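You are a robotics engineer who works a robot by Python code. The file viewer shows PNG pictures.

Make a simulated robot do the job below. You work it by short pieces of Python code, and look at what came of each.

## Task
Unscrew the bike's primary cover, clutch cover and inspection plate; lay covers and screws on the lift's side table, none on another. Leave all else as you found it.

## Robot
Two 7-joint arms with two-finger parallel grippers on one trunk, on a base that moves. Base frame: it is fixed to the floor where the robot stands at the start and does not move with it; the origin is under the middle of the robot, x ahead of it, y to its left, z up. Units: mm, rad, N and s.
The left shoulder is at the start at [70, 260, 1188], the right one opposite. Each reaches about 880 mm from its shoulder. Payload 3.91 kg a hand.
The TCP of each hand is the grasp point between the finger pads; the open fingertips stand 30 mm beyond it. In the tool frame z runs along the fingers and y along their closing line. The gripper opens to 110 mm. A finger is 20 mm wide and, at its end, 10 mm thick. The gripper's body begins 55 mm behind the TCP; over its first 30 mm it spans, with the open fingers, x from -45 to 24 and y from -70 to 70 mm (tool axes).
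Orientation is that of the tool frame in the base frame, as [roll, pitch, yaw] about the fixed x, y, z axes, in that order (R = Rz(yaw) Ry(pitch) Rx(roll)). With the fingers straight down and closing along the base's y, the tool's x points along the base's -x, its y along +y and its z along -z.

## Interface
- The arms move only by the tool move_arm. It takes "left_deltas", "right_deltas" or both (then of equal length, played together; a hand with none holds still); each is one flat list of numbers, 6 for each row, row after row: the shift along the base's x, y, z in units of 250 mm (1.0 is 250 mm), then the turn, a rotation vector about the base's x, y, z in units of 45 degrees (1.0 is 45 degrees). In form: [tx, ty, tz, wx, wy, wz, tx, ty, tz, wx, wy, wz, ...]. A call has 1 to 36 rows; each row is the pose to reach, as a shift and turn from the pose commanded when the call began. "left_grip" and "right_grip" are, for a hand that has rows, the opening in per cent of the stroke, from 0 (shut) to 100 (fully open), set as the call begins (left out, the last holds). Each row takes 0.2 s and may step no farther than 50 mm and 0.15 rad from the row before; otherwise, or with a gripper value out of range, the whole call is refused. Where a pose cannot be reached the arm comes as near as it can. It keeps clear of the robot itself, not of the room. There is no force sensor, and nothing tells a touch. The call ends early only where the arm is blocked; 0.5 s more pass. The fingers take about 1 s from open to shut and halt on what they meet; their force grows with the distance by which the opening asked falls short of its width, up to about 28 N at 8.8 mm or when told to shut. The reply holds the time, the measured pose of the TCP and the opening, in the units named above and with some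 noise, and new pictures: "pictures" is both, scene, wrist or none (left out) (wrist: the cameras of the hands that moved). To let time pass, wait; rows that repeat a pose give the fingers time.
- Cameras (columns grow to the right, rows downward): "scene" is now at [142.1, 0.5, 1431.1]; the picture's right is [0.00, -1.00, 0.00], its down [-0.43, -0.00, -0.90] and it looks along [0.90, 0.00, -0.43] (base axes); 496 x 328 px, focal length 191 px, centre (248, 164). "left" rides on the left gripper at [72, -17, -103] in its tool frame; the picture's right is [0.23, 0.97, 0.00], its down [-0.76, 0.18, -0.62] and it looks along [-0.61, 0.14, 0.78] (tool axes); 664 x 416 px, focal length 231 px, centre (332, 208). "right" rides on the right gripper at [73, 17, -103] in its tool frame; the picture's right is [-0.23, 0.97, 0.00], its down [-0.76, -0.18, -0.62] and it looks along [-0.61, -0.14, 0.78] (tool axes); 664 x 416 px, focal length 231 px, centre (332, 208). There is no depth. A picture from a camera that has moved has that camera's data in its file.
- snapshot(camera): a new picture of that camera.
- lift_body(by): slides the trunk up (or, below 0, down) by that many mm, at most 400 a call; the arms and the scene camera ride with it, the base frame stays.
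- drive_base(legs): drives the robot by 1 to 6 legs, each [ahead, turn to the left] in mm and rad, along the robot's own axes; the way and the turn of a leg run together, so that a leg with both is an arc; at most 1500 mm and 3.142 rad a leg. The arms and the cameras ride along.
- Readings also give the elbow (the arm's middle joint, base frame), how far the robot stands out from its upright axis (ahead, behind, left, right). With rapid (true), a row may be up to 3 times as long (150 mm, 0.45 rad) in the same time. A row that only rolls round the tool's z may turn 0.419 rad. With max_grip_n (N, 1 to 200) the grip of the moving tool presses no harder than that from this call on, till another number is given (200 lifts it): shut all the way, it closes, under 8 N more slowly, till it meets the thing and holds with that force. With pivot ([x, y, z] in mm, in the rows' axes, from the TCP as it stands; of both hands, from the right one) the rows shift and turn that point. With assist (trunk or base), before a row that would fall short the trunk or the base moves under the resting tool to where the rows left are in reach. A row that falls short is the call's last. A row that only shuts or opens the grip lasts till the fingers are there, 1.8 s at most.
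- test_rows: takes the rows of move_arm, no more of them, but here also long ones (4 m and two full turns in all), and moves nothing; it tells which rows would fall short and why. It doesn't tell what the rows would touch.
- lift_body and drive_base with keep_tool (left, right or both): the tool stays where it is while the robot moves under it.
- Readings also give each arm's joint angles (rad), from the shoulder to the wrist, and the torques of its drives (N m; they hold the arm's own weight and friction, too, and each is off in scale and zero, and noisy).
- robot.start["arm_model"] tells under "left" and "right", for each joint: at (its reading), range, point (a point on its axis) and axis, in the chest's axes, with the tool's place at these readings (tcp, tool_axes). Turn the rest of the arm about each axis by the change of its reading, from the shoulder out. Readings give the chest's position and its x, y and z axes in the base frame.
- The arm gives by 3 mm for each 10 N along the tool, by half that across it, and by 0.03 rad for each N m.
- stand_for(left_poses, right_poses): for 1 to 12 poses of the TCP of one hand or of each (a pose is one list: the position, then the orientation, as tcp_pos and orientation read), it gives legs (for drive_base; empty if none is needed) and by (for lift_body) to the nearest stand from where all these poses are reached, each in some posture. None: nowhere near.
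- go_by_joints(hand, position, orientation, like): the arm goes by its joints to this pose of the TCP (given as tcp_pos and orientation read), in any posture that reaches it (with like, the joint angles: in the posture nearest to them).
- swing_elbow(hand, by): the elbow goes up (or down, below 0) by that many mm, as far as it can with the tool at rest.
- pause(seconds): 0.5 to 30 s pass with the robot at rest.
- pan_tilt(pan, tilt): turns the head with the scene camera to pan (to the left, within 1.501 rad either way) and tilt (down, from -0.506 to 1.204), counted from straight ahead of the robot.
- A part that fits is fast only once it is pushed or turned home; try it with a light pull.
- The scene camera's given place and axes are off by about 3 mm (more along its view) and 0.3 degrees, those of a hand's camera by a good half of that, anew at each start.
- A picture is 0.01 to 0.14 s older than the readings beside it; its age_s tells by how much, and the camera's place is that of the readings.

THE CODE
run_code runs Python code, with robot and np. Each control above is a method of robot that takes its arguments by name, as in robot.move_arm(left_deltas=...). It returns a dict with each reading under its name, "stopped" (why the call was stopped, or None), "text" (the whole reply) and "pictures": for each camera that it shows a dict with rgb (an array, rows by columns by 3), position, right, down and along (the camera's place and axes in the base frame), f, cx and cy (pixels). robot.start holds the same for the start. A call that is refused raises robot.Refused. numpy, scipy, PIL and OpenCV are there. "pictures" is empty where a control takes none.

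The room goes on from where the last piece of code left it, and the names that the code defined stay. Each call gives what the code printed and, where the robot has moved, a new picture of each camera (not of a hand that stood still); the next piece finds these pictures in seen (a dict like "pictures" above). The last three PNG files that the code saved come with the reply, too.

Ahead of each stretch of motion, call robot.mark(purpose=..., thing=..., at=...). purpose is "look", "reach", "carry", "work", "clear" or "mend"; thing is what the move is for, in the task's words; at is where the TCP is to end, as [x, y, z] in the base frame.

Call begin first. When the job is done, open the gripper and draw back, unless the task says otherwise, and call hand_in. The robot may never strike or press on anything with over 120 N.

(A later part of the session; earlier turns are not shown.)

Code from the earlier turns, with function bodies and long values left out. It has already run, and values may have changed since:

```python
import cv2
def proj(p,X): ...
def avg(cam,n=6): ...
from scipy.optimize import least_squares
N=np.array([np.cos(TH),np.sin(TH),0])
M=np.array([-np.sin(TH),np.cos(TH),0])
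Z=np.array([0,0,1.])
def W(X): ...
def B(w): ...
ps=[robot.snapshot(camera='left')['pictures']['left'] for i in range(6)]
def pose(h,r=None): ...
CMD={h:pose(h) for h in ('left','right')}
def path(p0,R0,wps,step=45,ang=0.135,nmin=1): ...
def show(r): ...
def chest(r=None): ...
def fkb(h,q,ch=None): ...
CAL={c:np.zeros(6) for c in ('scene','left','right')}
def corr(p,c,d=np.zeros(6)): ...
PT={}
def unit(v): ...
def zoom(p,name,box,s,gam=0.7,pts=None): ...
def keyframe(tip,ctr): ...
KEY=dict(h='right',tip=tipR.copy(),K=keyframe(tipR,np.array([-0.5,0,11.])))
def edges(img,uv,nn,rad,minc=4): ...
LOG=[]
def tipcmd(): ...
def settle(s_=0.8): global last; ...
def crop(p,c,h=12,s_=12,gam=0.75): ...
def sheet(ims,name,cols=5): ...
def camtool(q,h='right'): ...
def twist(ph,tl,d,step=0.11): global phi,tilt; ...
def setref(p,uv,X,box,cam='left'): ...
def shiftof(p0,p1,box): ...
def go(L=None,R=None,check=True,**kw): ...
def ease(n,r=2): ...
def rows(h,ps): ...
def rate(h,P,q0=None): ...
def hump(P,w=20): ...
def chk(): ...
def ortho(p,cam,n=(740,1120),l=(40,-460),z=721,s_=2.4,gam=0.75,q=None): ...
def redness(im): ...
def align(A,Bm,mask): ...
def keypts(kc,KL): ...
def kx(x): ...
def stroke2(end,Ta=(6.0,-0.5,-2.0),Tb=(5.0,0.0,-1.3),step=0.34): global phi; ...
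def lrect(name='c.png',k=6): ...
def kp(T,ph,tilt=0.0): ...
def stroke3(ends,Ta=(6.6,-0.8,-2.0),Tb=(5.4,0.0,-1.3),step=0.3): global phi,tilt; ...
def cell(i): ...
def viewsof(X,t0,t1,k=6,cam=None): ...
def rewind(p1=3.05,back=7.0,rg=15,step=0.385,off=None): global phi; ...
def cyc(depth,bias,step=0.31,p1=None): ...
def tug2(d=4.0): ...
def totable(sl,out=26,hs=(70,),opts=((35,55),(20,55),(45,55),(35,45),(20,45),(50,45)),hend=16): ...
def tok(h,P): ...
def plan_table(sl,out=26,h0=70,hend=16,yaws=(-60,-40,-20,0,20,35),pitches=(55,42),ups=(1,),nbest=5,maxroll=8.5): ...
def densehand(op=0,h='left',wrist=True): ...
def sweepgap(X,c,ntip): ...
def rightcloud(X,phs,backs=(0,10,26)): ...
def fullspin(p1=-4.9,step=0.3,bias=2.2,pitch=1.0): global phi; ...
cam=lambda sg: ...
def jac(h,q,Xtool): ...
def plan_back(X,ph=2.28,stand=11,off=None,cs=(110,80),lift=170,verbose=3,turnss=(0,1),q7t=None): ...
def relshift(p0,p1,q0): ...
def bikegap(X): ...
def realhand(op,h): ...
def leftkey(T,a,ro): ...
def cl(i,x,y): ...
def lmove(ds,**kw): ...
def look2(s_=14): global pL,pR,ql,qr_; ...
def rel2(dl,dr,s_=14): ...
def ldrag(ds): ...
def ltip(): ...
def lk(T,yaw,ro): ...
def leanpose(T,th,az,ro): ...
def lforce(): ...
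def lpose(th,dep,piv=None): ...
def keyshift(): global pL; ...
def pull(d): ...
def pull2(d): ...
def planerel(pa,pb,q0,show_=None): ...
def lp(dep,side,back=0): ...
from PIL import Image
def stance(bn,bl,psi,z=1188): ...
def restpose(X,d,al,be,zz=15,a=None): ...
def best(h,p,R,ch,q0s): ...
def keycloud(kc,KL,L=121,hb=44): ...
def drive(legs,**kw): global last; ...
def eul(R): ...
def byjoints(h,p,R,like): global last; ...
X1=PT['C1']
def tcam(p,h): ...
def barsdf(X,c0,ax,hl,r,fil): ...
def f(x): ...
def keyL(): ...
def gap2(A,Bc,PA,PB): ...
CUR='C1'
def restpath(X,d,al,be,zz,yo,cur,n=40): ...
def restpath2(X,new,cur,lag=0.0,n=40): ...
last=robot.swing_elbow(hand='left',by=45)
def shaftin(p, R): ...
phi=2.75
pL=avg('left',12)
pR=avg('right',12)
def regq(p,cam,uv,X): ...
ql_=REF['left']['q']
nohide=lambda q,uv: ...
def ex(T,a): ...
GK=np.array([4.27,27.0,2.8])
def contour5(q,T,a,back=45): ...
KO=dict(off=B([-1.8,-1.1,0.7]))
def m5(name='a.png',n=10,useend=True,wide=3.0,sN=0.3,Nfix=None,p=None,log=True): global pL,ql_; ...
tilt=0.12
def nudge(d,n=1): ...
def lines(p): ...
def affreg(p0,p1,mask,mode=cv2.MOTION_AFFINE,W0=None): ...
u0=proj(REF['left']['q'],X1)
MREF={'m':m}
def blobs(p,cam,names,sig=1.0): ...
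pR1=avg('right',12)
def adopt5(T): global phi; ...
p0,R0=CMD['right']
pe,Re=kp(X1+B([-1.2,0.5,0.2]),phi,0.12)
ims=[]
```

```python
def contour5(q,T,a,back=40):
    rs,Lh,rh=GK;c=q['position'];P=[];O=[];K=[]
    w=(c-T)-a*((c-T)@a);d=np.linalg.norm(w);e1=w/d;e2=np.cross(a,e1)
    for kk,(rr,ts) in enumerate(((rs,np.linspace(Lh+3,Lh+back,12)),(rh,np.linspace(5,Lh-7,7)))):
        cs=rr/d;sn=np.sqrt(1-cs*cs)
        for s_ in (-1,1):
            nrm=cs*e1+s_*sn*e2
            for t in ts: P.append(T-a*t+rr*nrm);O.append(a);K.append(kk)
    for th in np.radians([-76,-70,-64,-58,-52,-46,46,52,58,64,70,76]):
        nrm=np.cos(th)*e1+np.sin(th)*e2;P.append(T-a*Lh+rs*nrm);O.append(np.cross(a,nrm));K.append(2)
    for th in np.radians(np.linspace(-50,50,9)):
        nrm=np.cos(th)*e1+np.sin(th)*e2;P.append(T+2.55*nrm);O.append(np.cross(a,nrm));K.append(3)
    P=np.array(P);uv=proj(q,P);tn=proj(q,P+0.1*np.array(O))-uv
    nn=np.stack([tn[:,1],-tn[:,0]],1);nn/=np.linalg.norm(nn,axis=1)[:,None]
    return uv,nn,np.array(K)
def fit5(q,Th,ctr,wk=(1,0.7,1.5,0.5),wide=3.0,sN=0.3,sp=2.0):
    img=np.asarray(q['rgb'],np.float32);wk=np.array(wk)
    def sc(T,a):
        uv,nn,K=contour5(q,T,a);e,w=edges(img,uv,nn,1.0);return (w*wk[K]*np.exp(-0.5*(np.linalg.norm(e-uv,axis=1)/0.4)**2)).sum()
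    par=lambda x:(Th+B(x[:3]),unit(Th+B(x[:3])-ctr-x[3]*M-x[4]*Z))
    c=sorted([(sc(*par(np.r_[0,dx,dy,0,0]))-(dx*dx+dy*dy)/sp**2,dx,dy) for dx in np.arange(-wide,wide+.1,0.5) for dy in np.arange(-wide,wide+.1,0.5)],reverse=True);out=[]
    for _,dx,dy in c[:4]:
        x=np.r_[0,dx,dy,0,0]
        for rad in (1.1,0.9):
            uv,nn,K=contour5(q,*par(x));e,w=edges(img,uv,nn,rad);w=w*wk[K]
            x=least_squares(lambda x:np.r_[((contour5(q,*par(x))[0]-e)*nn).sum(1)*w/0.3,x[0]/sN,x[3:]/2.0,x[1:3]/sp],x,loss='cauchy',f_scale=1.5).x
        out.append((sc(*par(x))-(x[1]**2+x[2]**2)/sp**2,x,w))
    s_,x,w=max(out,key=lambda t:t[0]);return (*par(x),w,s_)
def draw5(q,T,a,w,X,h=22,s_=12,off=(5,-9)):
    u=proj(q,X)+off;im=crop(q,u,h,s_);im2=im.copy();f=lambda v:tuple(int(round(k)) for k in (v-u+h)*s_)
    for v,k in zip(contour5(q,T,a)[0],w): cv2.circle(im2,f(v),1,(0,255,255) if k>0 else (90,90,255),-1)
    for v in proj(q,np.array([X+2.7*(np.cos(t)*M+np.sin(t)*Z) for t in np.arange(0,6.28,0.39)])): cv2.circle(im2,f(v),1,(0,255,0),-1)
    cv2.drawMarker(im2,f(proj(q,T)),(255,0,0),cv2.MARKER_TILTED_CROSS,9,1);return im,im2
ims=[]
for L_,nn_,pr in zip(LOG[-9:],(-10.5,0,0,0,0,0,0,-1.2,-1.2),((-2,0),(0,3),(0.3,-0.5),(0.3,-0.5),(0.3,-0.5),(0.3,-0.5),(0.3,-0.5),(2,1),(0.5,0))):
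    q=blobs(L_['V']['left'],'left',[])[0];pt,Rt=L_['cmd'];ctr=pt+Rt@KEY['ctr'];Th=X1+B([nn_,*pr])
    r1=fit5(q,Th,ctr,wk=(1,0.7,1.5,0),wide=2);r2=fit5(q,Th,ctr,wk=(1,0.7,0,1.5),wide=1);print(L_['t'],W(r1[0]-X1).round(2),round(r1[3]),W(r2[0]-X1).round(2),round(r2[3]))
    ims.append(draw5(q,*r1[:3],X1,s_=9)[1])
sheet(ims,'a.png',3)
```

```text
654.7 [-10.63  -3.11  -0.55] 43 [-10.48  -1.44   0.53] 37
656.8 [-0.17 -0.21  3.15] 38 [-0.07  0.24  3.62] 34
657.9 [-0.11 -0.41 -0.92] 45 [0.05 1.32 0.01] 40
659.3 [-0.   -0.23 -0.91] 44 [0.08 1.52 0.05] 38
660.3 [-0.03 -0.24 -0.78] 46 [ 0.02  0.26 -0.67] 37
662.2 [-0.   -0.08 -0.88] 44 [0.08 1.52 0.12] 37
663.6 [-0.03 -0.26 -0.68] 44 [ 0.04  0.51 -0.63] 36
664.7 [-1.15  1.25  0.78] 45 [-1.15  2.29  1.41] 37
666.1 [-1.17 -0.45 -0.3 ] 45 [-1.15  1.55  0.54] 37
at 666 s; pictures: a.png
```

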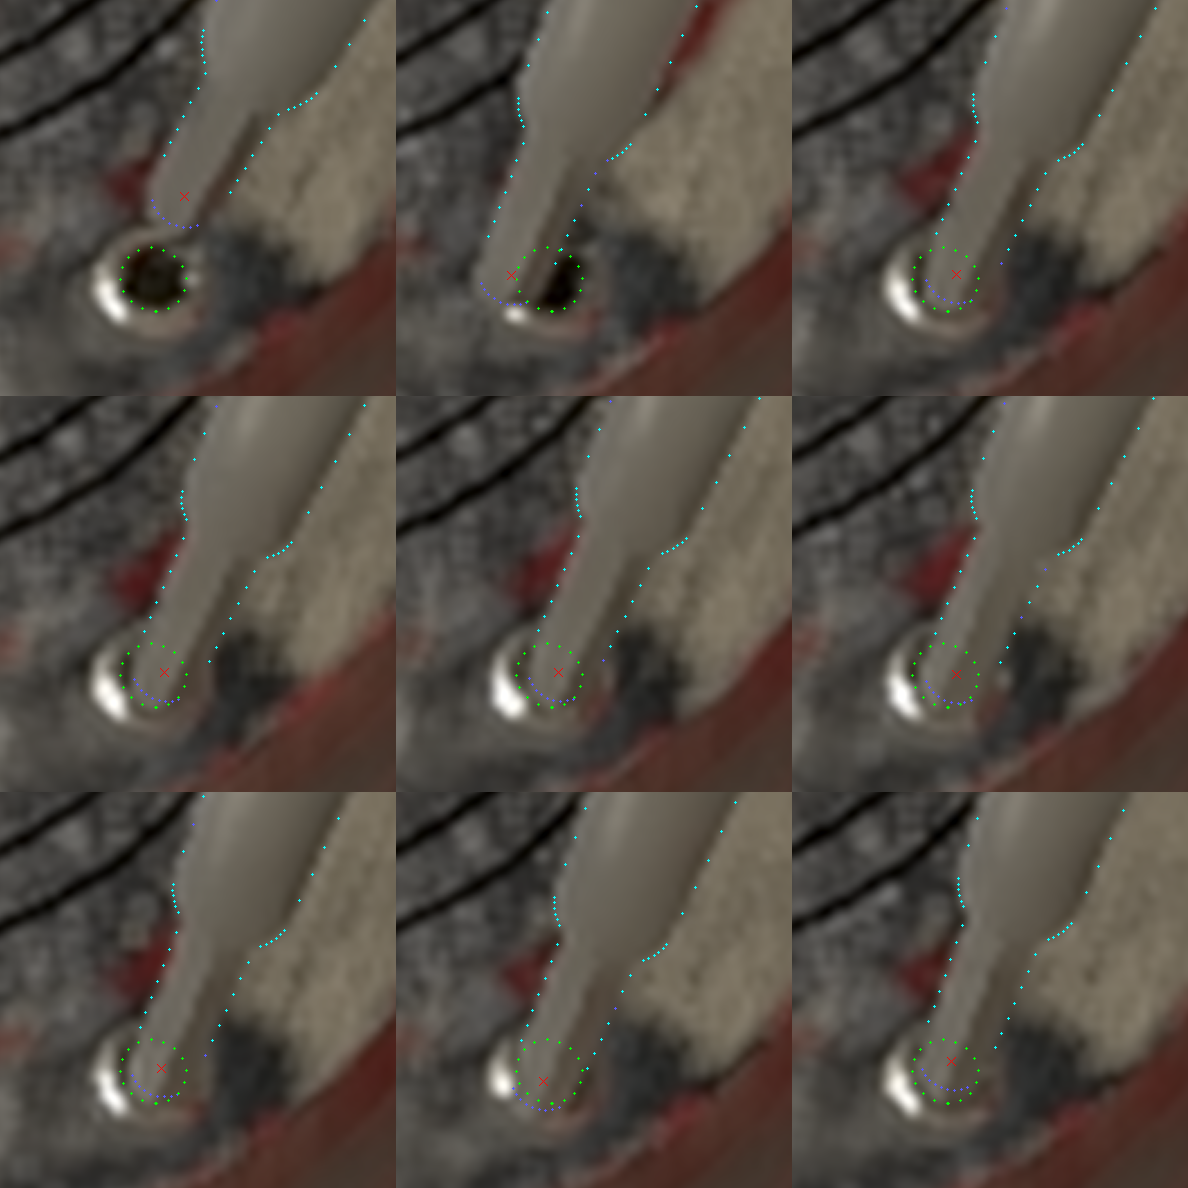

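```python
GK[1]=29.0
def m5(name='a.png',n=10,wide=2.5,Nfix=None,p=None,sN=0.3,at=None,sp=2.0):
    global ql_,pL
    pL=p or avg('left',n);ql_,_=blobs(pL,'left',[]);X=PT[CUR]
    pt,Rt=CMD['right'];Th=pt+Rt@KEY['tip']+KO['off'];ctr=pt+Rt@KEY['ctr']
    if at is not None: Th=X+B(at)
    if Nfix is not None: Th=Th+N*(Nfix-(Th-X)@N)
    T,a,w,s_=fit5(ql_,Th,ctr,wk=(1,0.7,1.5,0),wide=wide,sN=sN,sp=sp)
    if name: Image.fromarray(np.hstack(draw5(ql_,T,a,w,X))).save(name)
    er=W(pose('right')[0]-pt)
    print('t',last['time'],'phi %.2f'%phi,'tip',W(T-X).round(2),'cmd',W(tipcmd()-X).round(1),'axis',W(a)[1:].round(3),'score %.0f'%s_,'err',er.round(1),'scale %.2f'%MREF.get('x',[0]*4)[2],'tq',last['right_joint torques'])
    LOG.append(dict(t=last['time'],V={'left':pL},ql=ql_,T=T,a=a,cmd=CMD['right'],phi=phi,r=last,cur=CUR))
    return W(T-X)
nudge([2.2,0,0],1);e=m5(Nfix=0,name='a.png')
twist(phi-0.5,0.12,B([0.6,-2.5,0]));settle(0.5);e=m5(at=[0,0,0],name='b.png')
```

```text
t 667.1 phi 1.90 tip [0.05 0.53 0.04] cmd [1.  0.5 0.2] axis [ 0.129 -0.004] score 41 err [-1.   0.7 -0.1] scale -0.10 tq [9.11, -5.68, -2.33, 6.56, 1.1, 1.13, 0.24]
t 669.0 phi 1.40 tip [ 0.04  0.49 -0.1 ] cmd [ 1.6 -2.   0.2] axis [ 0.138 -0.011] score 43 err [1.3 0.  0.4] scale 0.08 tq [8.76, -3.88, -1.1, 6.81, 1.38, 0.98, 0.23]
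at 669 s; pictures: scene, right, a.png, b.png
```

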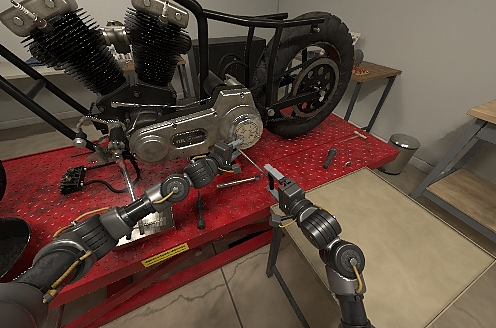

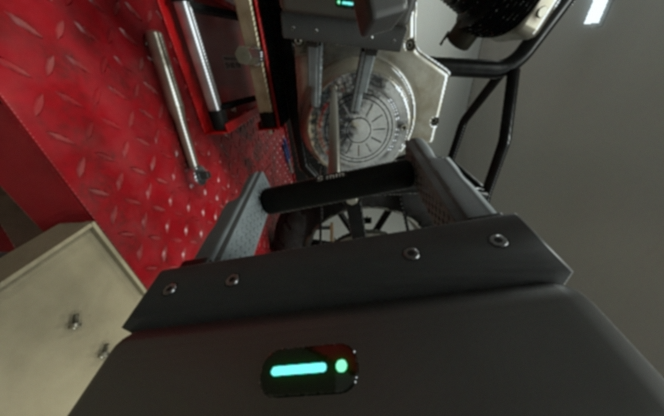

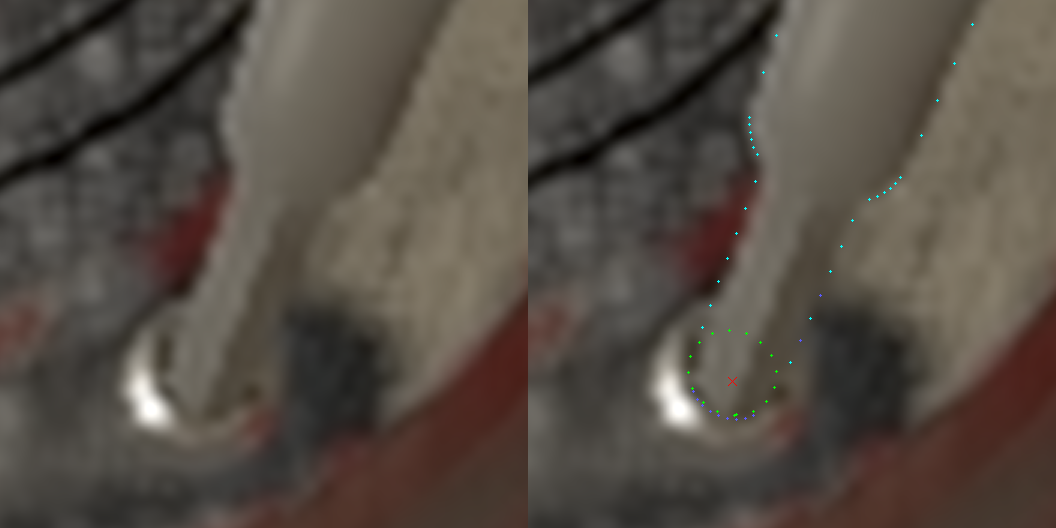

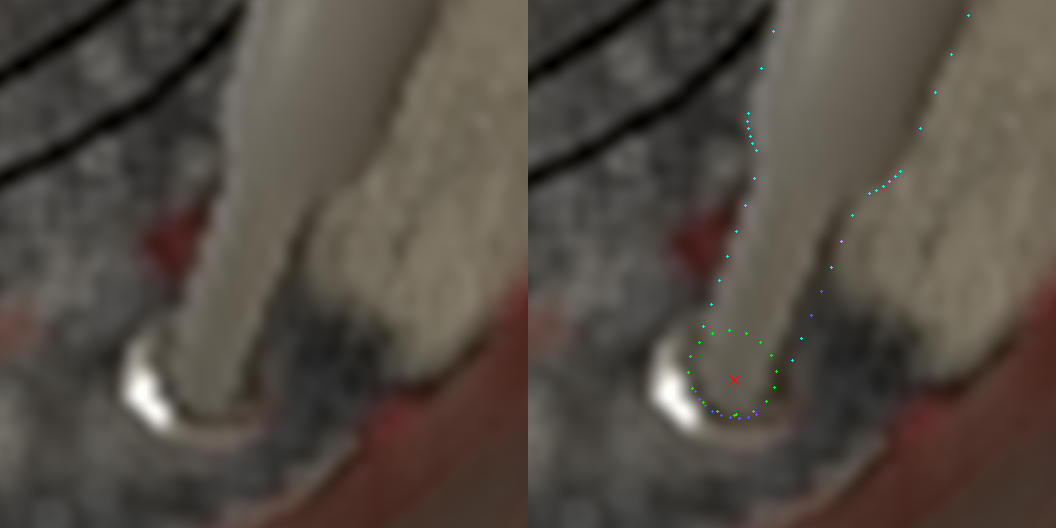

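```python
twist(phi-0.25,0.0,B([3.2,1.6,-0.2]));settle(0.5);e=m5(at=[3,0,0],name='a.png');show(last)
```

```text
t 671.2 phi 1.15 tip [ 2.97 -0.7  -0.77] cmd [ 4.8 -0.4  0. ] axis [ 0.002 -0.016] score 43 err [-4.  -0.8  0.6] scale -0.77 tq [8.04, -7.13, -2.0, 5.32, -0.14, 0.76, 0.24]
t=671.2 stopped=None
 left W=[ 879.7 -283.7  981.2] err=[-1.2 -0.6  0.3] rot=[ 0.002 -0.002 -0.   ] grip=40.2 q=[ 0.83  0.46 -0.99  1.66 -0.01 -0.55  2.39]
 right W=[ 675.3 -293.6  976.8] err=[-4.  -0.8  0.6] rot=[ 0.003 -0.003 -0.002] grip=89.2 q=[ 0.07 -0.05 -0.44  2.13 -0.05 -0.65  1.16]
at 671 s; pictures: scene, right, a.png
```

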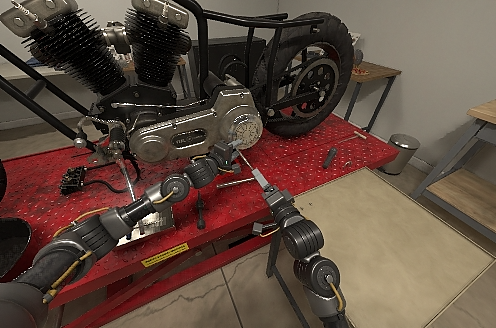

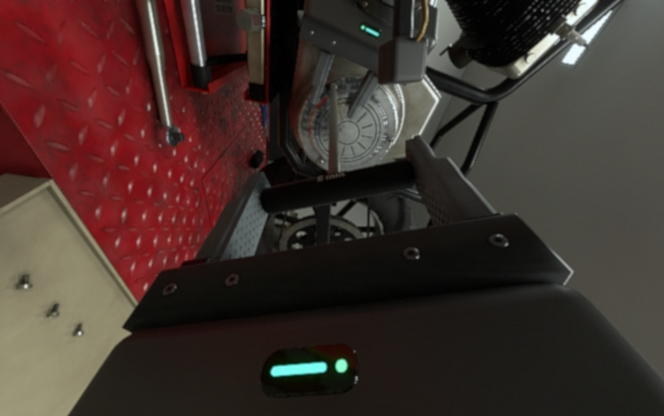

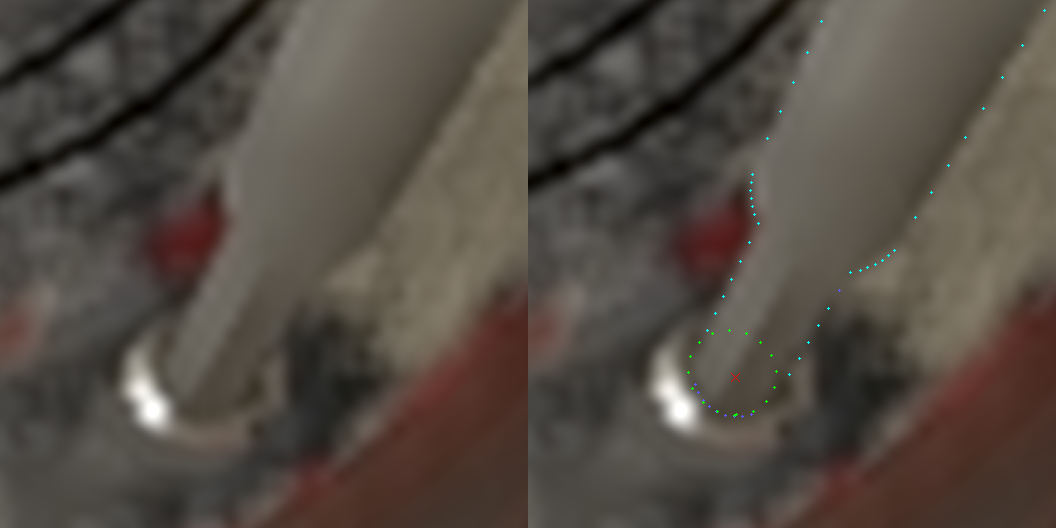

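```python
twist(phi-0.45,0.0,B([-1.0,0,0]),step=0.09);settle(0.5);e=m5(at=[1,0,0],name='a.png');show(last)
```

```text
t 673.2 phi 0.70 tip [ 0.98  0.28 -0.09] cmd [ 3.8 -0.4  0. ] axis [ 0.008 -0.015] score 43 err [-1.9  1.5  1.7] scale -0.28 tq [7.36, -6.09, -1.46, 6.33, 0.25, 0.78, 0.25]
t=673.2 stopped=None
 left W=[ 879.6 -283.2  981.2] err=[-1.3 -0.2  0.3] rot=[ 0.002 -0.002 -0.   ] grip=40.2 q=[ 0.83  0.46 -0.99  1.66 -0.01 -0.55  2.39]
 right W=[ 676.4 -291.2  977.8] err=[-1.9  1.5  1.7] rot=[-0.001 -0.002 -0.001] grip=89.2 q=[ 0.08 -0.02 -0.48  2.13  0.   -0.64  0.72]
at 673 s; pictures: scene, right, a.png
```

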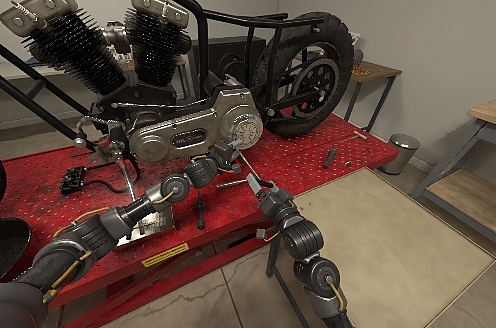

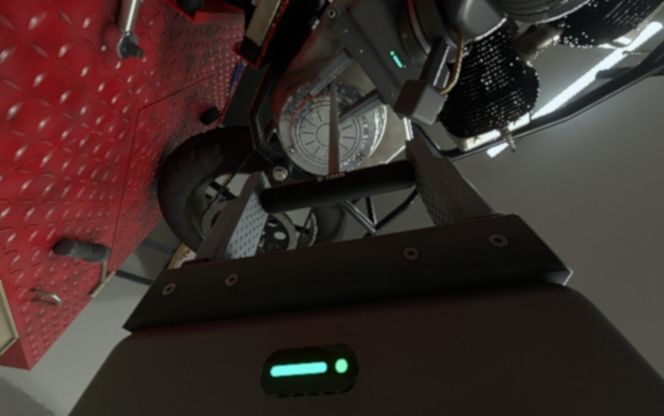

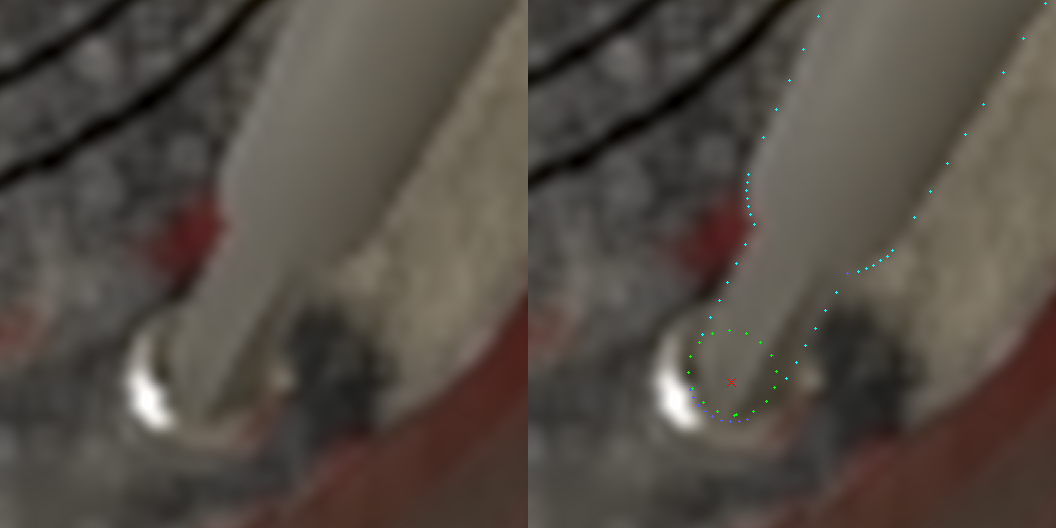

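```python
for L_ in LOG:
    if 'r' in L_: print(L_.get('cur'),L_['t'],'phi %.2f'%L_['phi'],L_['r']['right_joint torques'][4:],L_['r']['right_gripper_width'],W(L_['T']-PT[L_.get('cur','I1')]).round(1))
ps=[robot.snapshot(camera='right') for i in range(12)];print(ps[0].keys());print(np.array([W(p['pictures']['right']['position']) for p in ps]).round(1).T)
```

```text
None 48.5 phi 2.62 [-1.21, 1.02, 0.27] 15.5 [  4.7 117.4  -1.7]
None 50.5 phi 2.62 [-1.36, 1.07, 0.26] 15.5 [  4.7 117.7  -1.1]
None 51.5 phi 2.62 [-1.34, 1.07, 0.26] 15.5 [  5.1 117.6  -1.2]
None 52.5 phi 2.62 [-1.33, 1.09, 0.27] 15.5 [  5.1 117.6  -1.2]
None 55.4 phi 2.62 [-1.24, 0.9, 0.26] 15.5 [  2.6 117.4   0.7]
None 55.4 phi 2.62 [-1.24, 0.9, 0.26] 15.5 [  3.9 117.5   0.7]
None 56.6 phi 2.62 [-1.64, 0.78, 0.29] 15.5 [  3.8 119.1   0.9]
None 57.6 phi 2.62 [-1.38, 1.05, 0.24] 15.5 [  4.5 117.6   0.1]
None 59.1 phi 2.32 [-0.96, 1.18, 0.23] 15.5 [  5.  116.7   0.1]
None 61.8 phi 3.00 [-0.88, 0.88, 0.25] 15.5 [  6.2 118.2  -0.1]
None 65.2 phi 1.43 [-1.36, 0.8, 0.3] 15.5 [  7.1 116.8  -0.8]
None 71.2 phi -2.60 [0.08, 1.17, 0.22] 15.5 [  3.9 118.3   0. ]
None 75.9 phi 2.64 [-1.11, 1.1, 0.23] 15.5 [  3.7 116.3   1.4]
None 77.8 phi 2.64 [-1.17, 0.9, 0.26] 15.5 [  3.2 117.2   0.3]
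None 80.5 phi 2.46 [-1.04, 1.11, 0.26] 15.7 [  4.  118.1   0.1]
None 82.0 phi 2.01 [-1.44, 1.16, 0.32] 15.7 [  4.9 119.5   0.7]
None 83.3 phi 1.57 [-1.94, 1.1, 0.29] 15.8 [  4.4 118.1  -0. ]
None 88.8 phi 1.57 [-1.28, 0.87, 0.29] 15.9 [  4.2 117.8  -0.1]
None 92.3 phi -2.60 [-0.63, 1.11, 0.28] 15.9 [  2.9 118.4  -0. ]
Traceback (most recent call last):
  File "code372", line 2, in <module>
    if 'r' in L_: print(L_.get('cur'),L_['t'],'phi %.2f'%L_['phi'],L_['r']['right_joint torques'][4:],L_['r']['right_gripper_width'],W(L_['T']-PT[L_.get('cur','I1')]).round(1))
                                                                                                                                       ~~^^^^^
KeyError: 'T'
at 673 s; pictures: none, as the robot has not moved
```

```python
def stroke5(ends,d=(0,0,0),step=0.3):
    global phi,tilt
    T0=tipcmd();p0=phi
    for end in ends:
        n=int(np.ceil((p0-end)/step))+1
        P=[kp(T0+B(d)*t,p0+(end-p0)*t,0.0) for t in ease(n,1)]
        if 'every row' in robot.test_rows(right_deltas=rows('right',P))['text']: break
    else: raise RuntimeError('reach')
    go(R=P,rapid=True,quiet=True);phi=end;tilt=0.0;settle(0.5)
stroke5([-3.0,-2.9,-2.7],d=(-0.3,0,0));e=m5(at=[1,0,0],name='a.png');show(last)
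ps=[robot.snapshot(camera='right') for i in range(10)];print(np.array([W(p['pictures']['right']['position']) for p in ps]).round(1).T)
```

```text
t 677.0 phi -3.00 tip [1.15 0.51 0.29] cmd [ 3.5 -0.4  0. ] axis [0.01  0.004] score 42 err [-1.  -0.3  1.8] scale -0.13 tq [9.22, -3.66, 1.6, 6.53, 0.49, 1.08, 0.28]
t=677.0 stopped=None
 left W=[ 879.9 -283.2  981. ] err=[-1.  -0.2  0.1] rot=[ 0.002 -0.002 -0.   ] grip=40.2 q=[ 0.83  0.46 -0.99  1.66 -0.01 -0.55  2.39]
 right W=[ 677.  -293.4  978.1] err=[-1.  -0.3  1.8] rot=[-0.001  0.001 -0.005] grip=89.2 q=[ 0.29  0.25 -0.84  2.13  0.33 -0.66 -2.81]
[[ 574.3  574.3  574.3  574.3  574.3  574.3  574.3  574.3  574.3  574.3]
 [-322.4 -322.4 -322.4 -322.4 -322.4 -322.4 -322.4 -322.4 -322.4 -322.4]
 [1048.7 1048.7 1048.7 1048.7 1048.7 1048.7 1048.7 1048.7 1048.7 1048.7]]
at 677 s; pictures: scene, right, a.png
```

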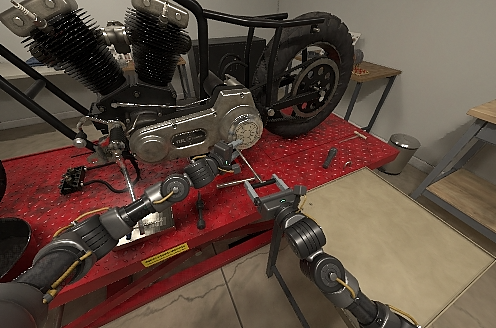

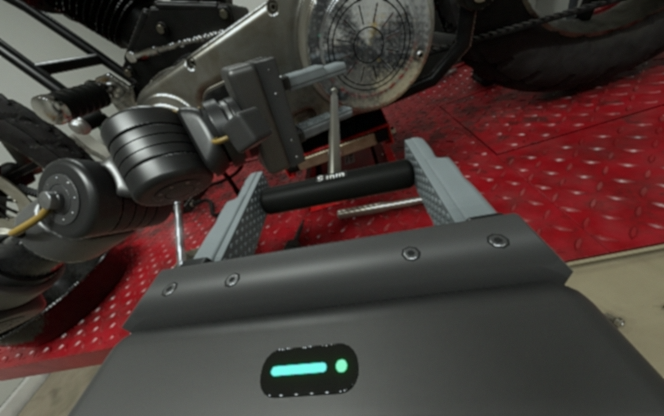

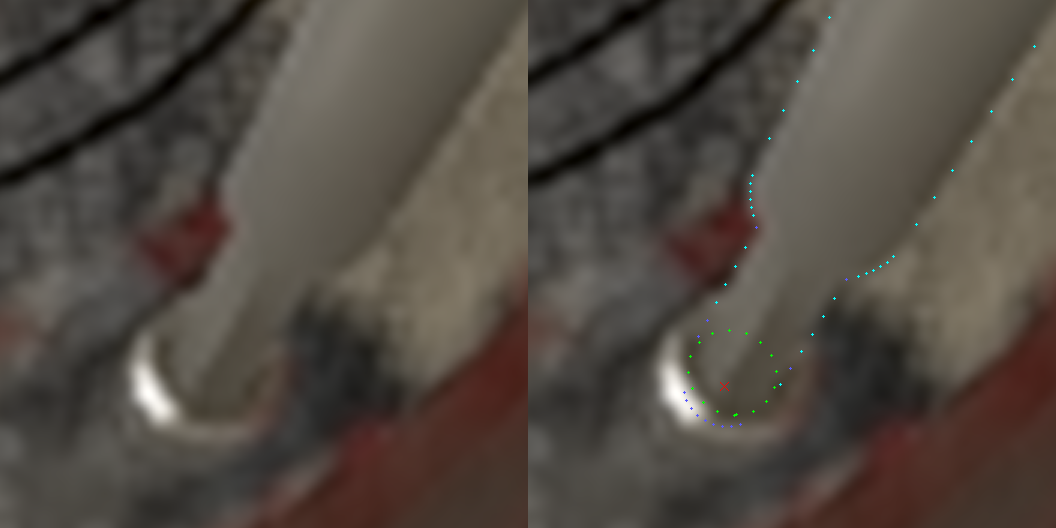

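```python
T0=tipcmd()
for end in (3.28,3.2,3.1,3.0,2.9):
    n=int(np.ceil((end-phi)/0.39))+1;P=[kp(T0,phi+(end-phi)*t) for t in ease(n,1)]
    print(end,robot.test_rows(right_deltas=rows('right',P))['text'][:150],rate('right',P))
for end in (-3.15,-3.3,-3.45,-3.6,-3.9):
    P=[kp(T0,phi+(end-phi)*t) for t in np.linspace(0,1,5)[1:]]
    print(end,robot.test_rows(right_deltas=rows('right',P))['text'][:150],rate('right',P))
pt,Rt=camtool(ql_,'left');L_=LOG[-1];o=Rt.T@(L_['T']-pt);d=Rt.T@L_['a'];print('shaft in left tool',(o-d*o[0]/d[0]).round(1),d.round(3))
```

```text
3.28 right hand would fall short: row 17, 18 (row 17: the arm would meet the robot's body; short by 0.0 mm and 0.122 rad; another posture of the arm reache {'n': 18, 'err': np.float64(6.8), 'marg': np.float64(0.0), 'travel': np.float64(6.4), 'maxstep': np.float64(0.37), 'q': array([-0.05, -0.4 , -0.17,  2.12, -0.31, -0.67,  3.  ])}
3.2 right hand would fall short: row 17 (row 17: the arm would meet the robot's body; short by 0.0 mm and 0.227 rad; another posture of the arm reaches th {'n': 17, 'err': np.float64(4.5), 'marg': np.float64(0.0), 'travel': np.float64(6.1), 'maxstep': np.float64(0.39), 'q': array([-0.04, -0.4 , -0.11,  2.12, -0.41, -0.67,  3.  ])}
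3.1 right hand would fall short: row 17 (row 17: the arm would meet the robot's body; short by 1.0 mm and 0.122 rad; another posture of the arm reaches th {'n': 17, 'err': np.float64(1.3), 'marg': np.float64(0.08), 'travel': np.float64(6.2), 'maxstep': np.float64(0.38), 'q': array([-0.02, -0.4 , -0.05,  2.12, -0.54, -0.68,  3.  ])}
3.0 every row is in reach {'n': 17, 'err': np.float64(0.0), 'marg': np.float64(0.18), 'travel': np.float64(5.9), 'maxstep': np.float64(0.38), 'q': array([ 0.02, -0.22, -0.22,  2.13, -0.35, -0.67,  3.  ])}
2.9 every row is in reach {'n': 17, 'err': np.float64(0.0), 'marg': np.float64(0.22), 'travel': np.float64(5.8), 'maxstep': np.float64(0.37), 'q': array([ 0.03, -0.19, -0.25,  2.13, -0.31, -0.67,  2.91])}
-3.15 every row is in reach {'n': 4, 'err': np.float64(0.0), 'marg': np.float64(0.09), 'travel': np.float64(0.1), 'maxstep': np.float64(0.04), 'q': array([ 0.3 ,  0.26, -0.85,  2.12,  0.34, -0.66, -2.95])}
-3.3 every row is in reach {'n': 4, 'err': np.float64(0.0), 'marg': np.float64(0.0), 'travel': np.float64(0.8), 'maxstep': np.float64(0.33), 'q': array([ 0.58,  0.41, -1.28,  2.12,  0.73, -0.7 , -3.  ])}
-3.45 every row is in reach {'n': 4, 'err': np.float64(0.1), 'marg': np.float64(0.0), 'travel': np.float64(2.0), 'maxstep': np.float64(0.64), 'q': array([ 1.14,  0.36, -2.11,  2.09,  1.41, -0.81, -3.  ])}
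-3.6 right hand would fall short: row 4 (row 4: joint 5, 7 at its end (1 is at the shoulder); short by 2.0 mm and 0.105 rad; another posture of the arm rea {'n': 4, 'err': np.float64(4.9), 'marg': np.float64(0.0), 'travel': np.float64(2.3), 'maxstep': np.float64(0.82), 'q': array([ 1.27,  0.32, -2.29,  2.07,  1.47, -0.84, -3.  ])}
-3.9 right hand would fall short: row 3, 4 (row 3: joint 5, 7 at its end (1 is at the shoulder); short by 1.0 mm and 0.192 rad; another posture of the arm  {'n': 4, 'err': np.float64(14.5), 'marg': np.float64(0.0), 'travel': np.float64(2.5), 'maxstep': np.float64(1.15), 'q': array([ 1.48,  0.24, -2.54,  2.05,  1.47, -0.92, -3.  ])}
shaft in left tool [0.  5.7 9.6] [-0.853 -0.004  0.522]
at 677 s; pictures: scene
```

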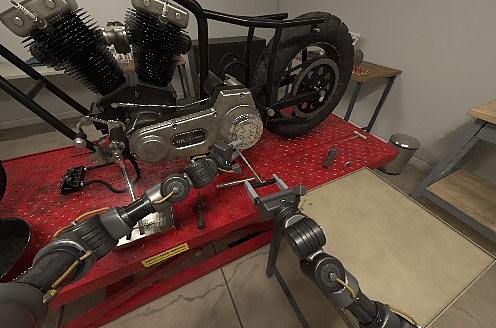

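```python
pL0,RL0=CMD['left'];pn=pL0+5.4*RL0[:,1]-20*N;T0=tipcmd()
go(L=[(pL0+(pn-pL0)*t,RL0) for t in (0.25,0.75,1)],R=[kp(T0,phi+(-3.31-phi)*t) for t in (0.3,0.7,1)],quiet=True);phi=-3.31;settle(0.6)
pL=avg('left',12);qL=corr(pL,CAL['left']);zoom(pL,'a.png',(200,80,440,260),4,pts=[proj(qL,PT[k]) for k in ('C1','C2','C3')]);show(last)
```

```text
t=678.7 stopped=None
 left W=[ 860.6 -281.1  975.7] err=[-0.3  1.   0.2] rot=[ 0.002 -0.002 -0.   ] grip=40.2 q=[ 0.79  0.46 -1.    1.72  0.03 -0.59  2.35]
 right W=[ 676.4 -293.7  976.6] err=[-1.6 -0.6  0.3] rot=[ 0.004 -0.005  0.002] grip=89.2 q=[ 0.58  0.42 -1.29  2.12  0.73 -0.69 -3.01]
at 679 s; pictures: scene, right, left, a.png
```

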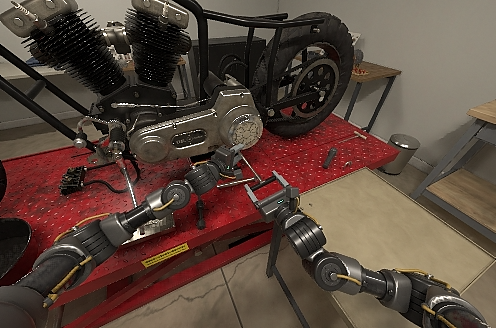

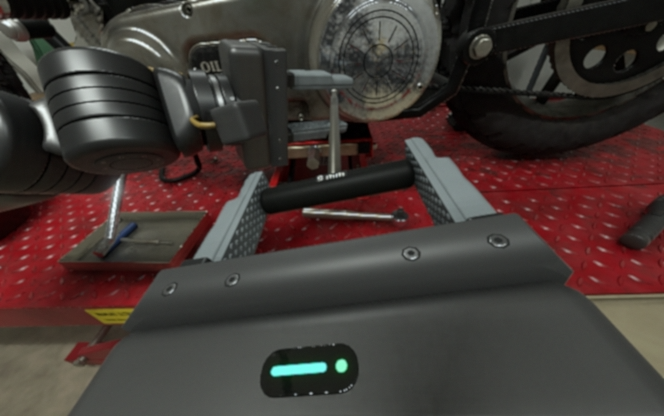

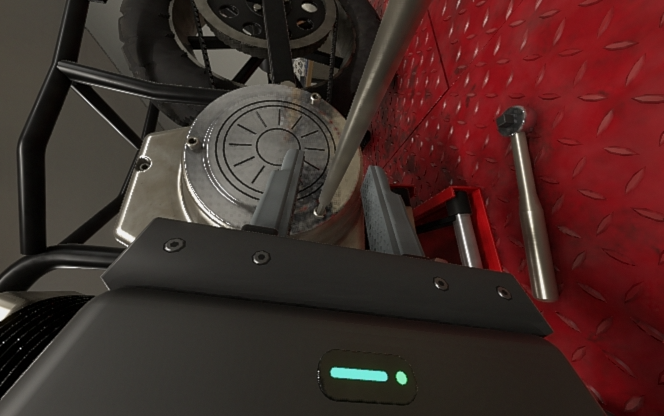

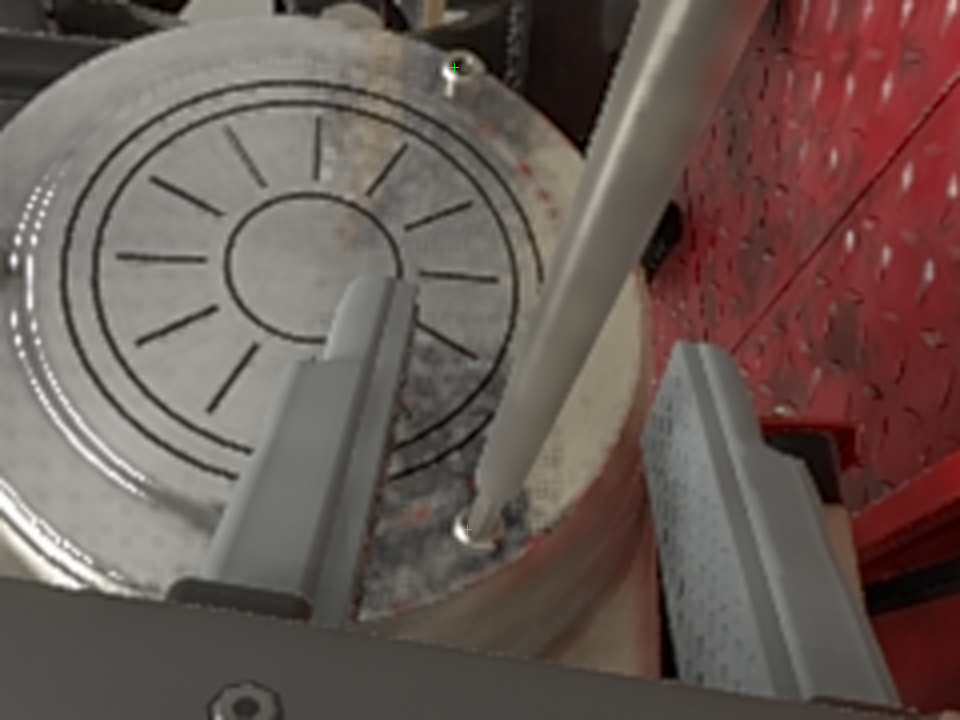

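```python
u=proj(qL,X1)+[2.2,0.5];setref(pL,u,X1,(225,90,282,190))
m=np.zeros((416,664),bool);m[95:148,215:330]=1;m[148:200,215:250]=1;MREF['m']=m
def axial(name='a.png',n=10,guess=None,p=None):
    """depth of the tip, taking it as centred in the socket"""
    global ql_,pL
    pL=p or avg('left',n);ql_,_=blobs(pL,'left',[]);X=PT[CUR];img=np.asarray(pL['rgb'],np.float32);ctr=X-233*N;wk=np.array([1,0.3,2.0,0]);best=[]
    par=lambda x:(X+B(x[:3]),unit(X+B(x[:3])-ctr-x[3]*M-x[4]*Z))
    def sc(T,a):
        uv,nn,K=contour5(ql_,T,a);e,w=edges(img,uv,nn,1.0);return (w*wk[K]*np.exp(-0.5*(np.linalg.norm(e-uv,axis=1)/0.4)**2)).sum()
    for n_ in guess+np.array([-3,-2,-1,0,1,2.0]):
        x=np.r_[n_,0,0,0,0]
        for rad in (1.4,1.0,0.9):
            uv,nn,K=contour5(ql_,*par(x));e,w=edges(img,uv,nn,rad);w=w*wk[K]
            def f(x):
                d=W(B(x[:3]));return np.r_[((contour5(ql_,*par(x))[0]-e)*nn).sum(1)*w/0.3,(x[1]*0.9+x[2]*0.42)/0.03,(x[2]*0.9-x[1]*0.42)/0.5,x[3:]/3.0]
            x=least_squares(f,x,loss='cauchy',f_scale=1.5).x
        best.append((sc(*par(x)),x,w))
    s_,x,w=max(best,key=lambda t:t[0]);T,a=par(x)
    if name: Image.fromarray(np.hstack(draw5(ql_,T,a,w,X,h=18,s_=14,off=(4,-8)))).save(name)
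    print('t',last['time'],'tip',x[:3].round(2),'handle',x[3:].round(1),'score %.0f'%s_,'errR',W(pose('right')[0]-CMD['right'][0]).round(1),'grips',last['left_gripper_width'],last['right_gripper_width'])
    LOG.append(dict(t=last['time'],V={'left':pL},ql=ql_,T=T,a=a,cmd=CMD['right'],phi=phi,r=last,cur=CUR));return x[0]
axial(guess=2,p=pL)
def shaftL():
    pt,Rt=camtool(ql_,'left');L_=LOG[-1];o=Rt.T@(L_['T']-pt);d=Rt.T@L_['a'];x=o-d*o[0]/d[0];print('shaft in left tool',x.round(1),d.round(3),'tip is %.0f ahead'%(o[0]/d[0]));return x
shaftL()
```

```text
ref shift [2.2 0.5]
t 678.7 tip [ 1.01  0.16 -0.35] handle [-5.1  0.2] score 47 errR [-1.6 -0.6  0.3] grips 40.2 89.2
shaft in left tool [ 0.  -0.7 11.7] [-0.858  0.008  0.513] tip is 56 ahead
at 679 s; pictures: a.png
```

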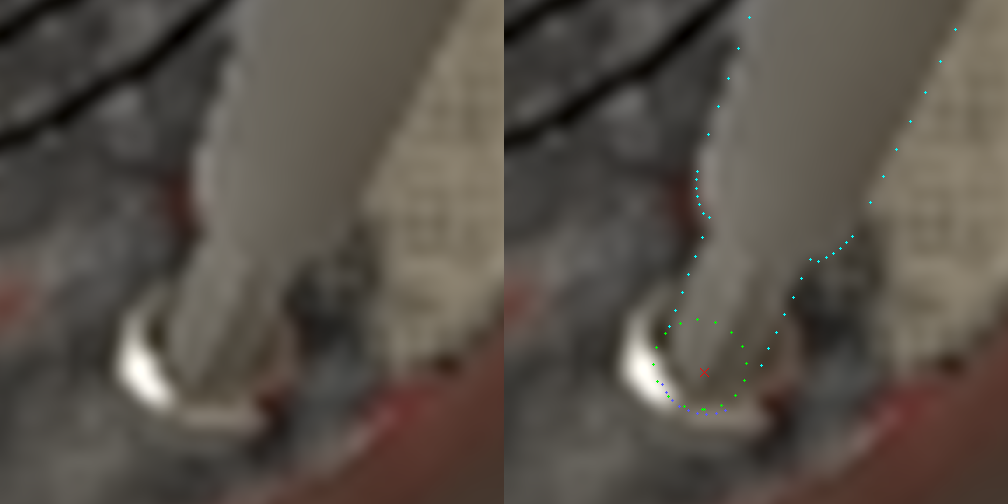

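```python
go(L=[CMD['left']],lg=0,max_grip_n=8,quiet=True);show(last)
pa_=avg('right',6)
go(R=[CMD['right']],rg=96,quiet=True);show(last)
pb_=avg('right',6);print(shiftof(pa_,pb_,(315,171,350,186)),shiftof(pa_,pb_,(350,15,420,75)))
sheet([crop(p,(335,150),110,2.5 if False else 3)[90:-90] for p in (pa_,pb_)],'a.png',2)
pL=avg('left',8);zoom(pL,'b.png',(280,140,400,260),7)
```

```text
t=681.3 stopped=None
 left W=[ 860.1 -282.3  977.1] err=[-0.8 -0.2  1.6] rot=[-0.002 -0.     0.   ] grip=8.0 q=[ 0.79  0.46 -1.    1.72  0.03 -0.59  2.36]
 right W=[ 676.4 -293.7  976.4] err=[-1.6 -0.6  0.1] rot=[ 0.004 -0.004  0.002] grip=89.2 q=[ 0.58  0.42 -1.29  2.12  0.73 -0.69 -3.01]
t=681.9 stopped=None
 left W=[ 860.9 -281.5  973.5] err=[ 0.   0.6 -2. ] rot=[ 0.001 -0.005 -0.003] grip=8.6 q=[ 0.79  0.46 -1.    1.71  0.03 -0.58  2.35]
 right W=[ 676.9 -295.5  977.5] err=[-1.1 -2.4  1.2] rot=[ 0.003 -0.005  0.   ] grip=105.7 q=[ 0.58  0.42 -1.29  2.12  0.73 -0.69 -3.01]
(array([-6.664,  8.336]), 0.445330490234172) (array([-0.15 , -0.099]), 0.9906382477970267)
at 682 s; pictures: scene, right, left, a.png, b.png
```

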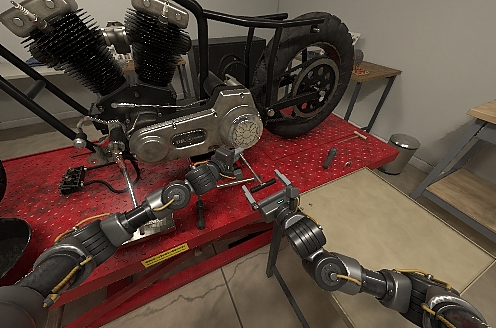

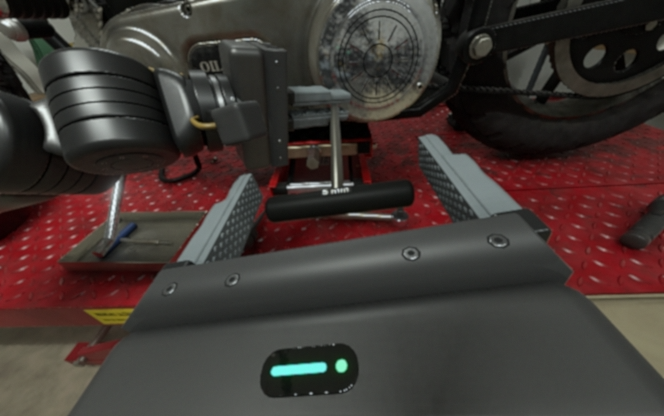

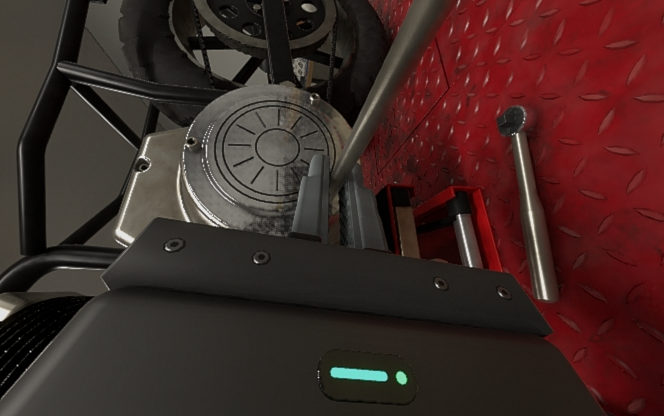

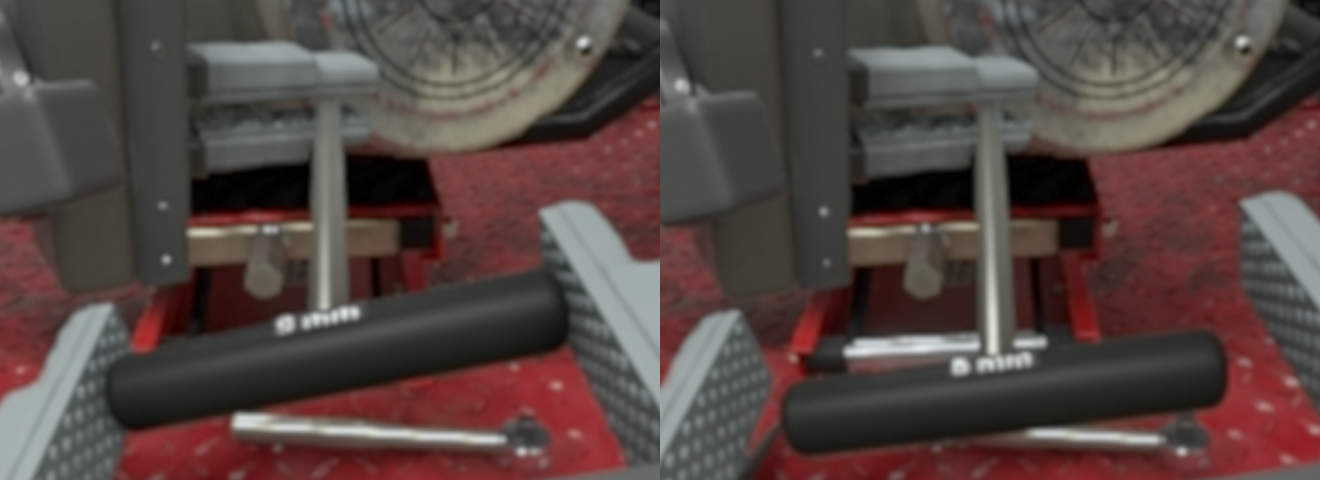

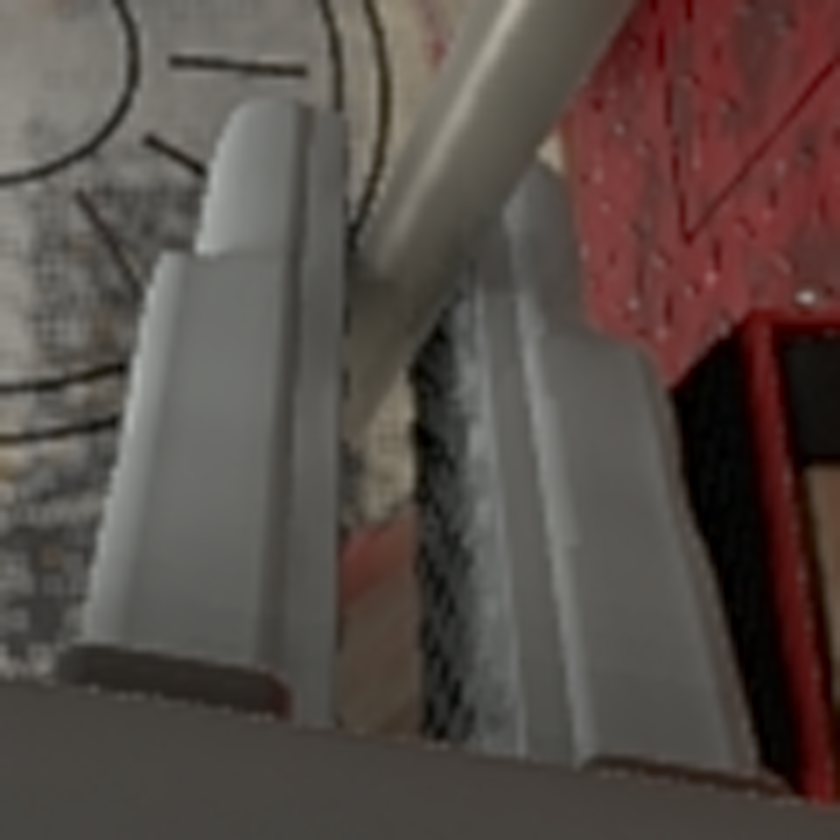

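```python
pL0,RL0=CMD['left'];go(L=[(pL0+1.5*Z,RL0)]*2,lg=0,max_grip_n=200,quiet=True);show(last)
def barcontour(q,c0,ax,hl=45.0,r=9.0,fil=4.0):
    cam=q['position'];P=[];O=[]
    for t in np.r_[np.linspace(-hl+6,-14,7),np.linspace(14,hl-6,7)]:
        X=c0+t*ax;w=(cam-X)-ax*((cam-X)@ax);d=np.linalg.norm(w);e1=w/d;e2=np.cross(ax,e1);cs=r/d;sn=np.sqrt(1-cs*cs)
        for s_ in (-1,1): P.append(X+r*(cs*e1+s_*sn*e2));O.append(ax)
    for s_ in (-1,1):
        X=c0+s_*(hl-fil)*ax;v=unit(X-cam);w=unit(-v+ax*(v@ax));e2=np.cross(ax,w)
        for th in np.radians([-60,-35,-12,12,35,60]):
            rad=np.cos(th)*w*np.sign(s_*(v@ax))+np.sin(th)*e2;C=X+(r-fil)*rad;vv=unit(C-cam);n_=unit(s_*(ax*abs(vv@rad)+rad*s_*abs(vv@ax)))
            P.append(C+fil*n_);O.append(np.cross(ax,rad))
    P=np.array(P);uv=proj(q,P);tn=proj(q,P+0.1*np.array(O))-uv;nn=np.stack([tn[:,1],-tn[:,0]],1);return uv,nn/np.linalg.norm(nn,axis=1)[:,None]
def barmask(p):
    im=np.asarray(p['rgb'],np.float32);return im
def mbar(p=None,name='a.png',zfix=None,guess=(0,0,12,0),wide=1.0,sz=1.5):
    """the handle in the right tool frame: centre and turn about z"""
    p=p or avg('right',6);q=tcam(p,'right');img=np.asarray(p['rgb'],np.float32);g=np.array(guess,float)
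    par=lambda x:(x[:3],np.array([-np.sin(x[3]/45),np.cos(x[3]/45),0]))
    def sc(x):
        uv,nn=barcontour(q,*par(x));e,w=edges(img,uv,nn,1.5);return (w*np.exp(-0.5*(np.linalg.norm(e-uv,axis=1)/0.8)**2)).sum()
    c=sorted([(sc(g+[dx,dy,0,da]),dx,dy,da) for dx in np.arange(-12,12.1,2)*wide for dy in np.arange(-6,6.1,2)*wide for da in np.arange(-6,6.1,2)*wide],reverse=True);out=[]
    for _,dx,dy,da in c[:3]:
        x=g+[dx,dy,0,da]
        for rad in (2.5,1.5,1.2):
            uv,nn=barcontour(q,*par(x));e,w=edges(img,uv,nn,rad)
            x=least_squares(lambda x:np.r_[((barcontour(q,*par(x))[0]-e)*nn).sum(1)*w/0.4,(x[2]-g[2])/sz],x,loss='cauchy',f_scale=1.5).x
        out.append((sc(x),x))
    s_,x=max(out,key=lambda t:t[0])
    if name: zoom(p,name,(230,130,450,250),4,pts=barcontour(q,*par(x))[0])
    print('bar in right tool',x[:3].round(1),'turn %.3f'%(x[3]/45),'score %.0f'%s_);return x[:3],x[3]/45
mbar(pa_,'a.png');mbar(pb_,'b.png');mbar(None,'c.png')
```

```text
t=682.8 stopped=None
 left W=[ 859.5 -280.9  976.7] err=[-1.4  1.2 -0.3] rot=[ 0.002 -0.004 -0.003] grip=8.1 q=[ 0.79  0.46 -1.    1.72  0.03 -0.59  2.35]
 right W=[ 676.8 -295.3  977.6] err=[-1.1 -2.2  1.3] rot=[ 0.004 -0.004  0.   ] grip=105.7 q=[ 0.58  0.42 -1.29  2.12  0.73 -0.69 -3.01]
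bar in right tool [-2.1 -1.2 12.2] turn -0.035 score 24
bar in right tool [-13.   -1.5  13.4] turn 0.060 score 23
bar in right tool [-6.5  0.  12.9] turn 0.073 score 28
at 683 s; pictures: scene, a.png, b.png, c.png
```

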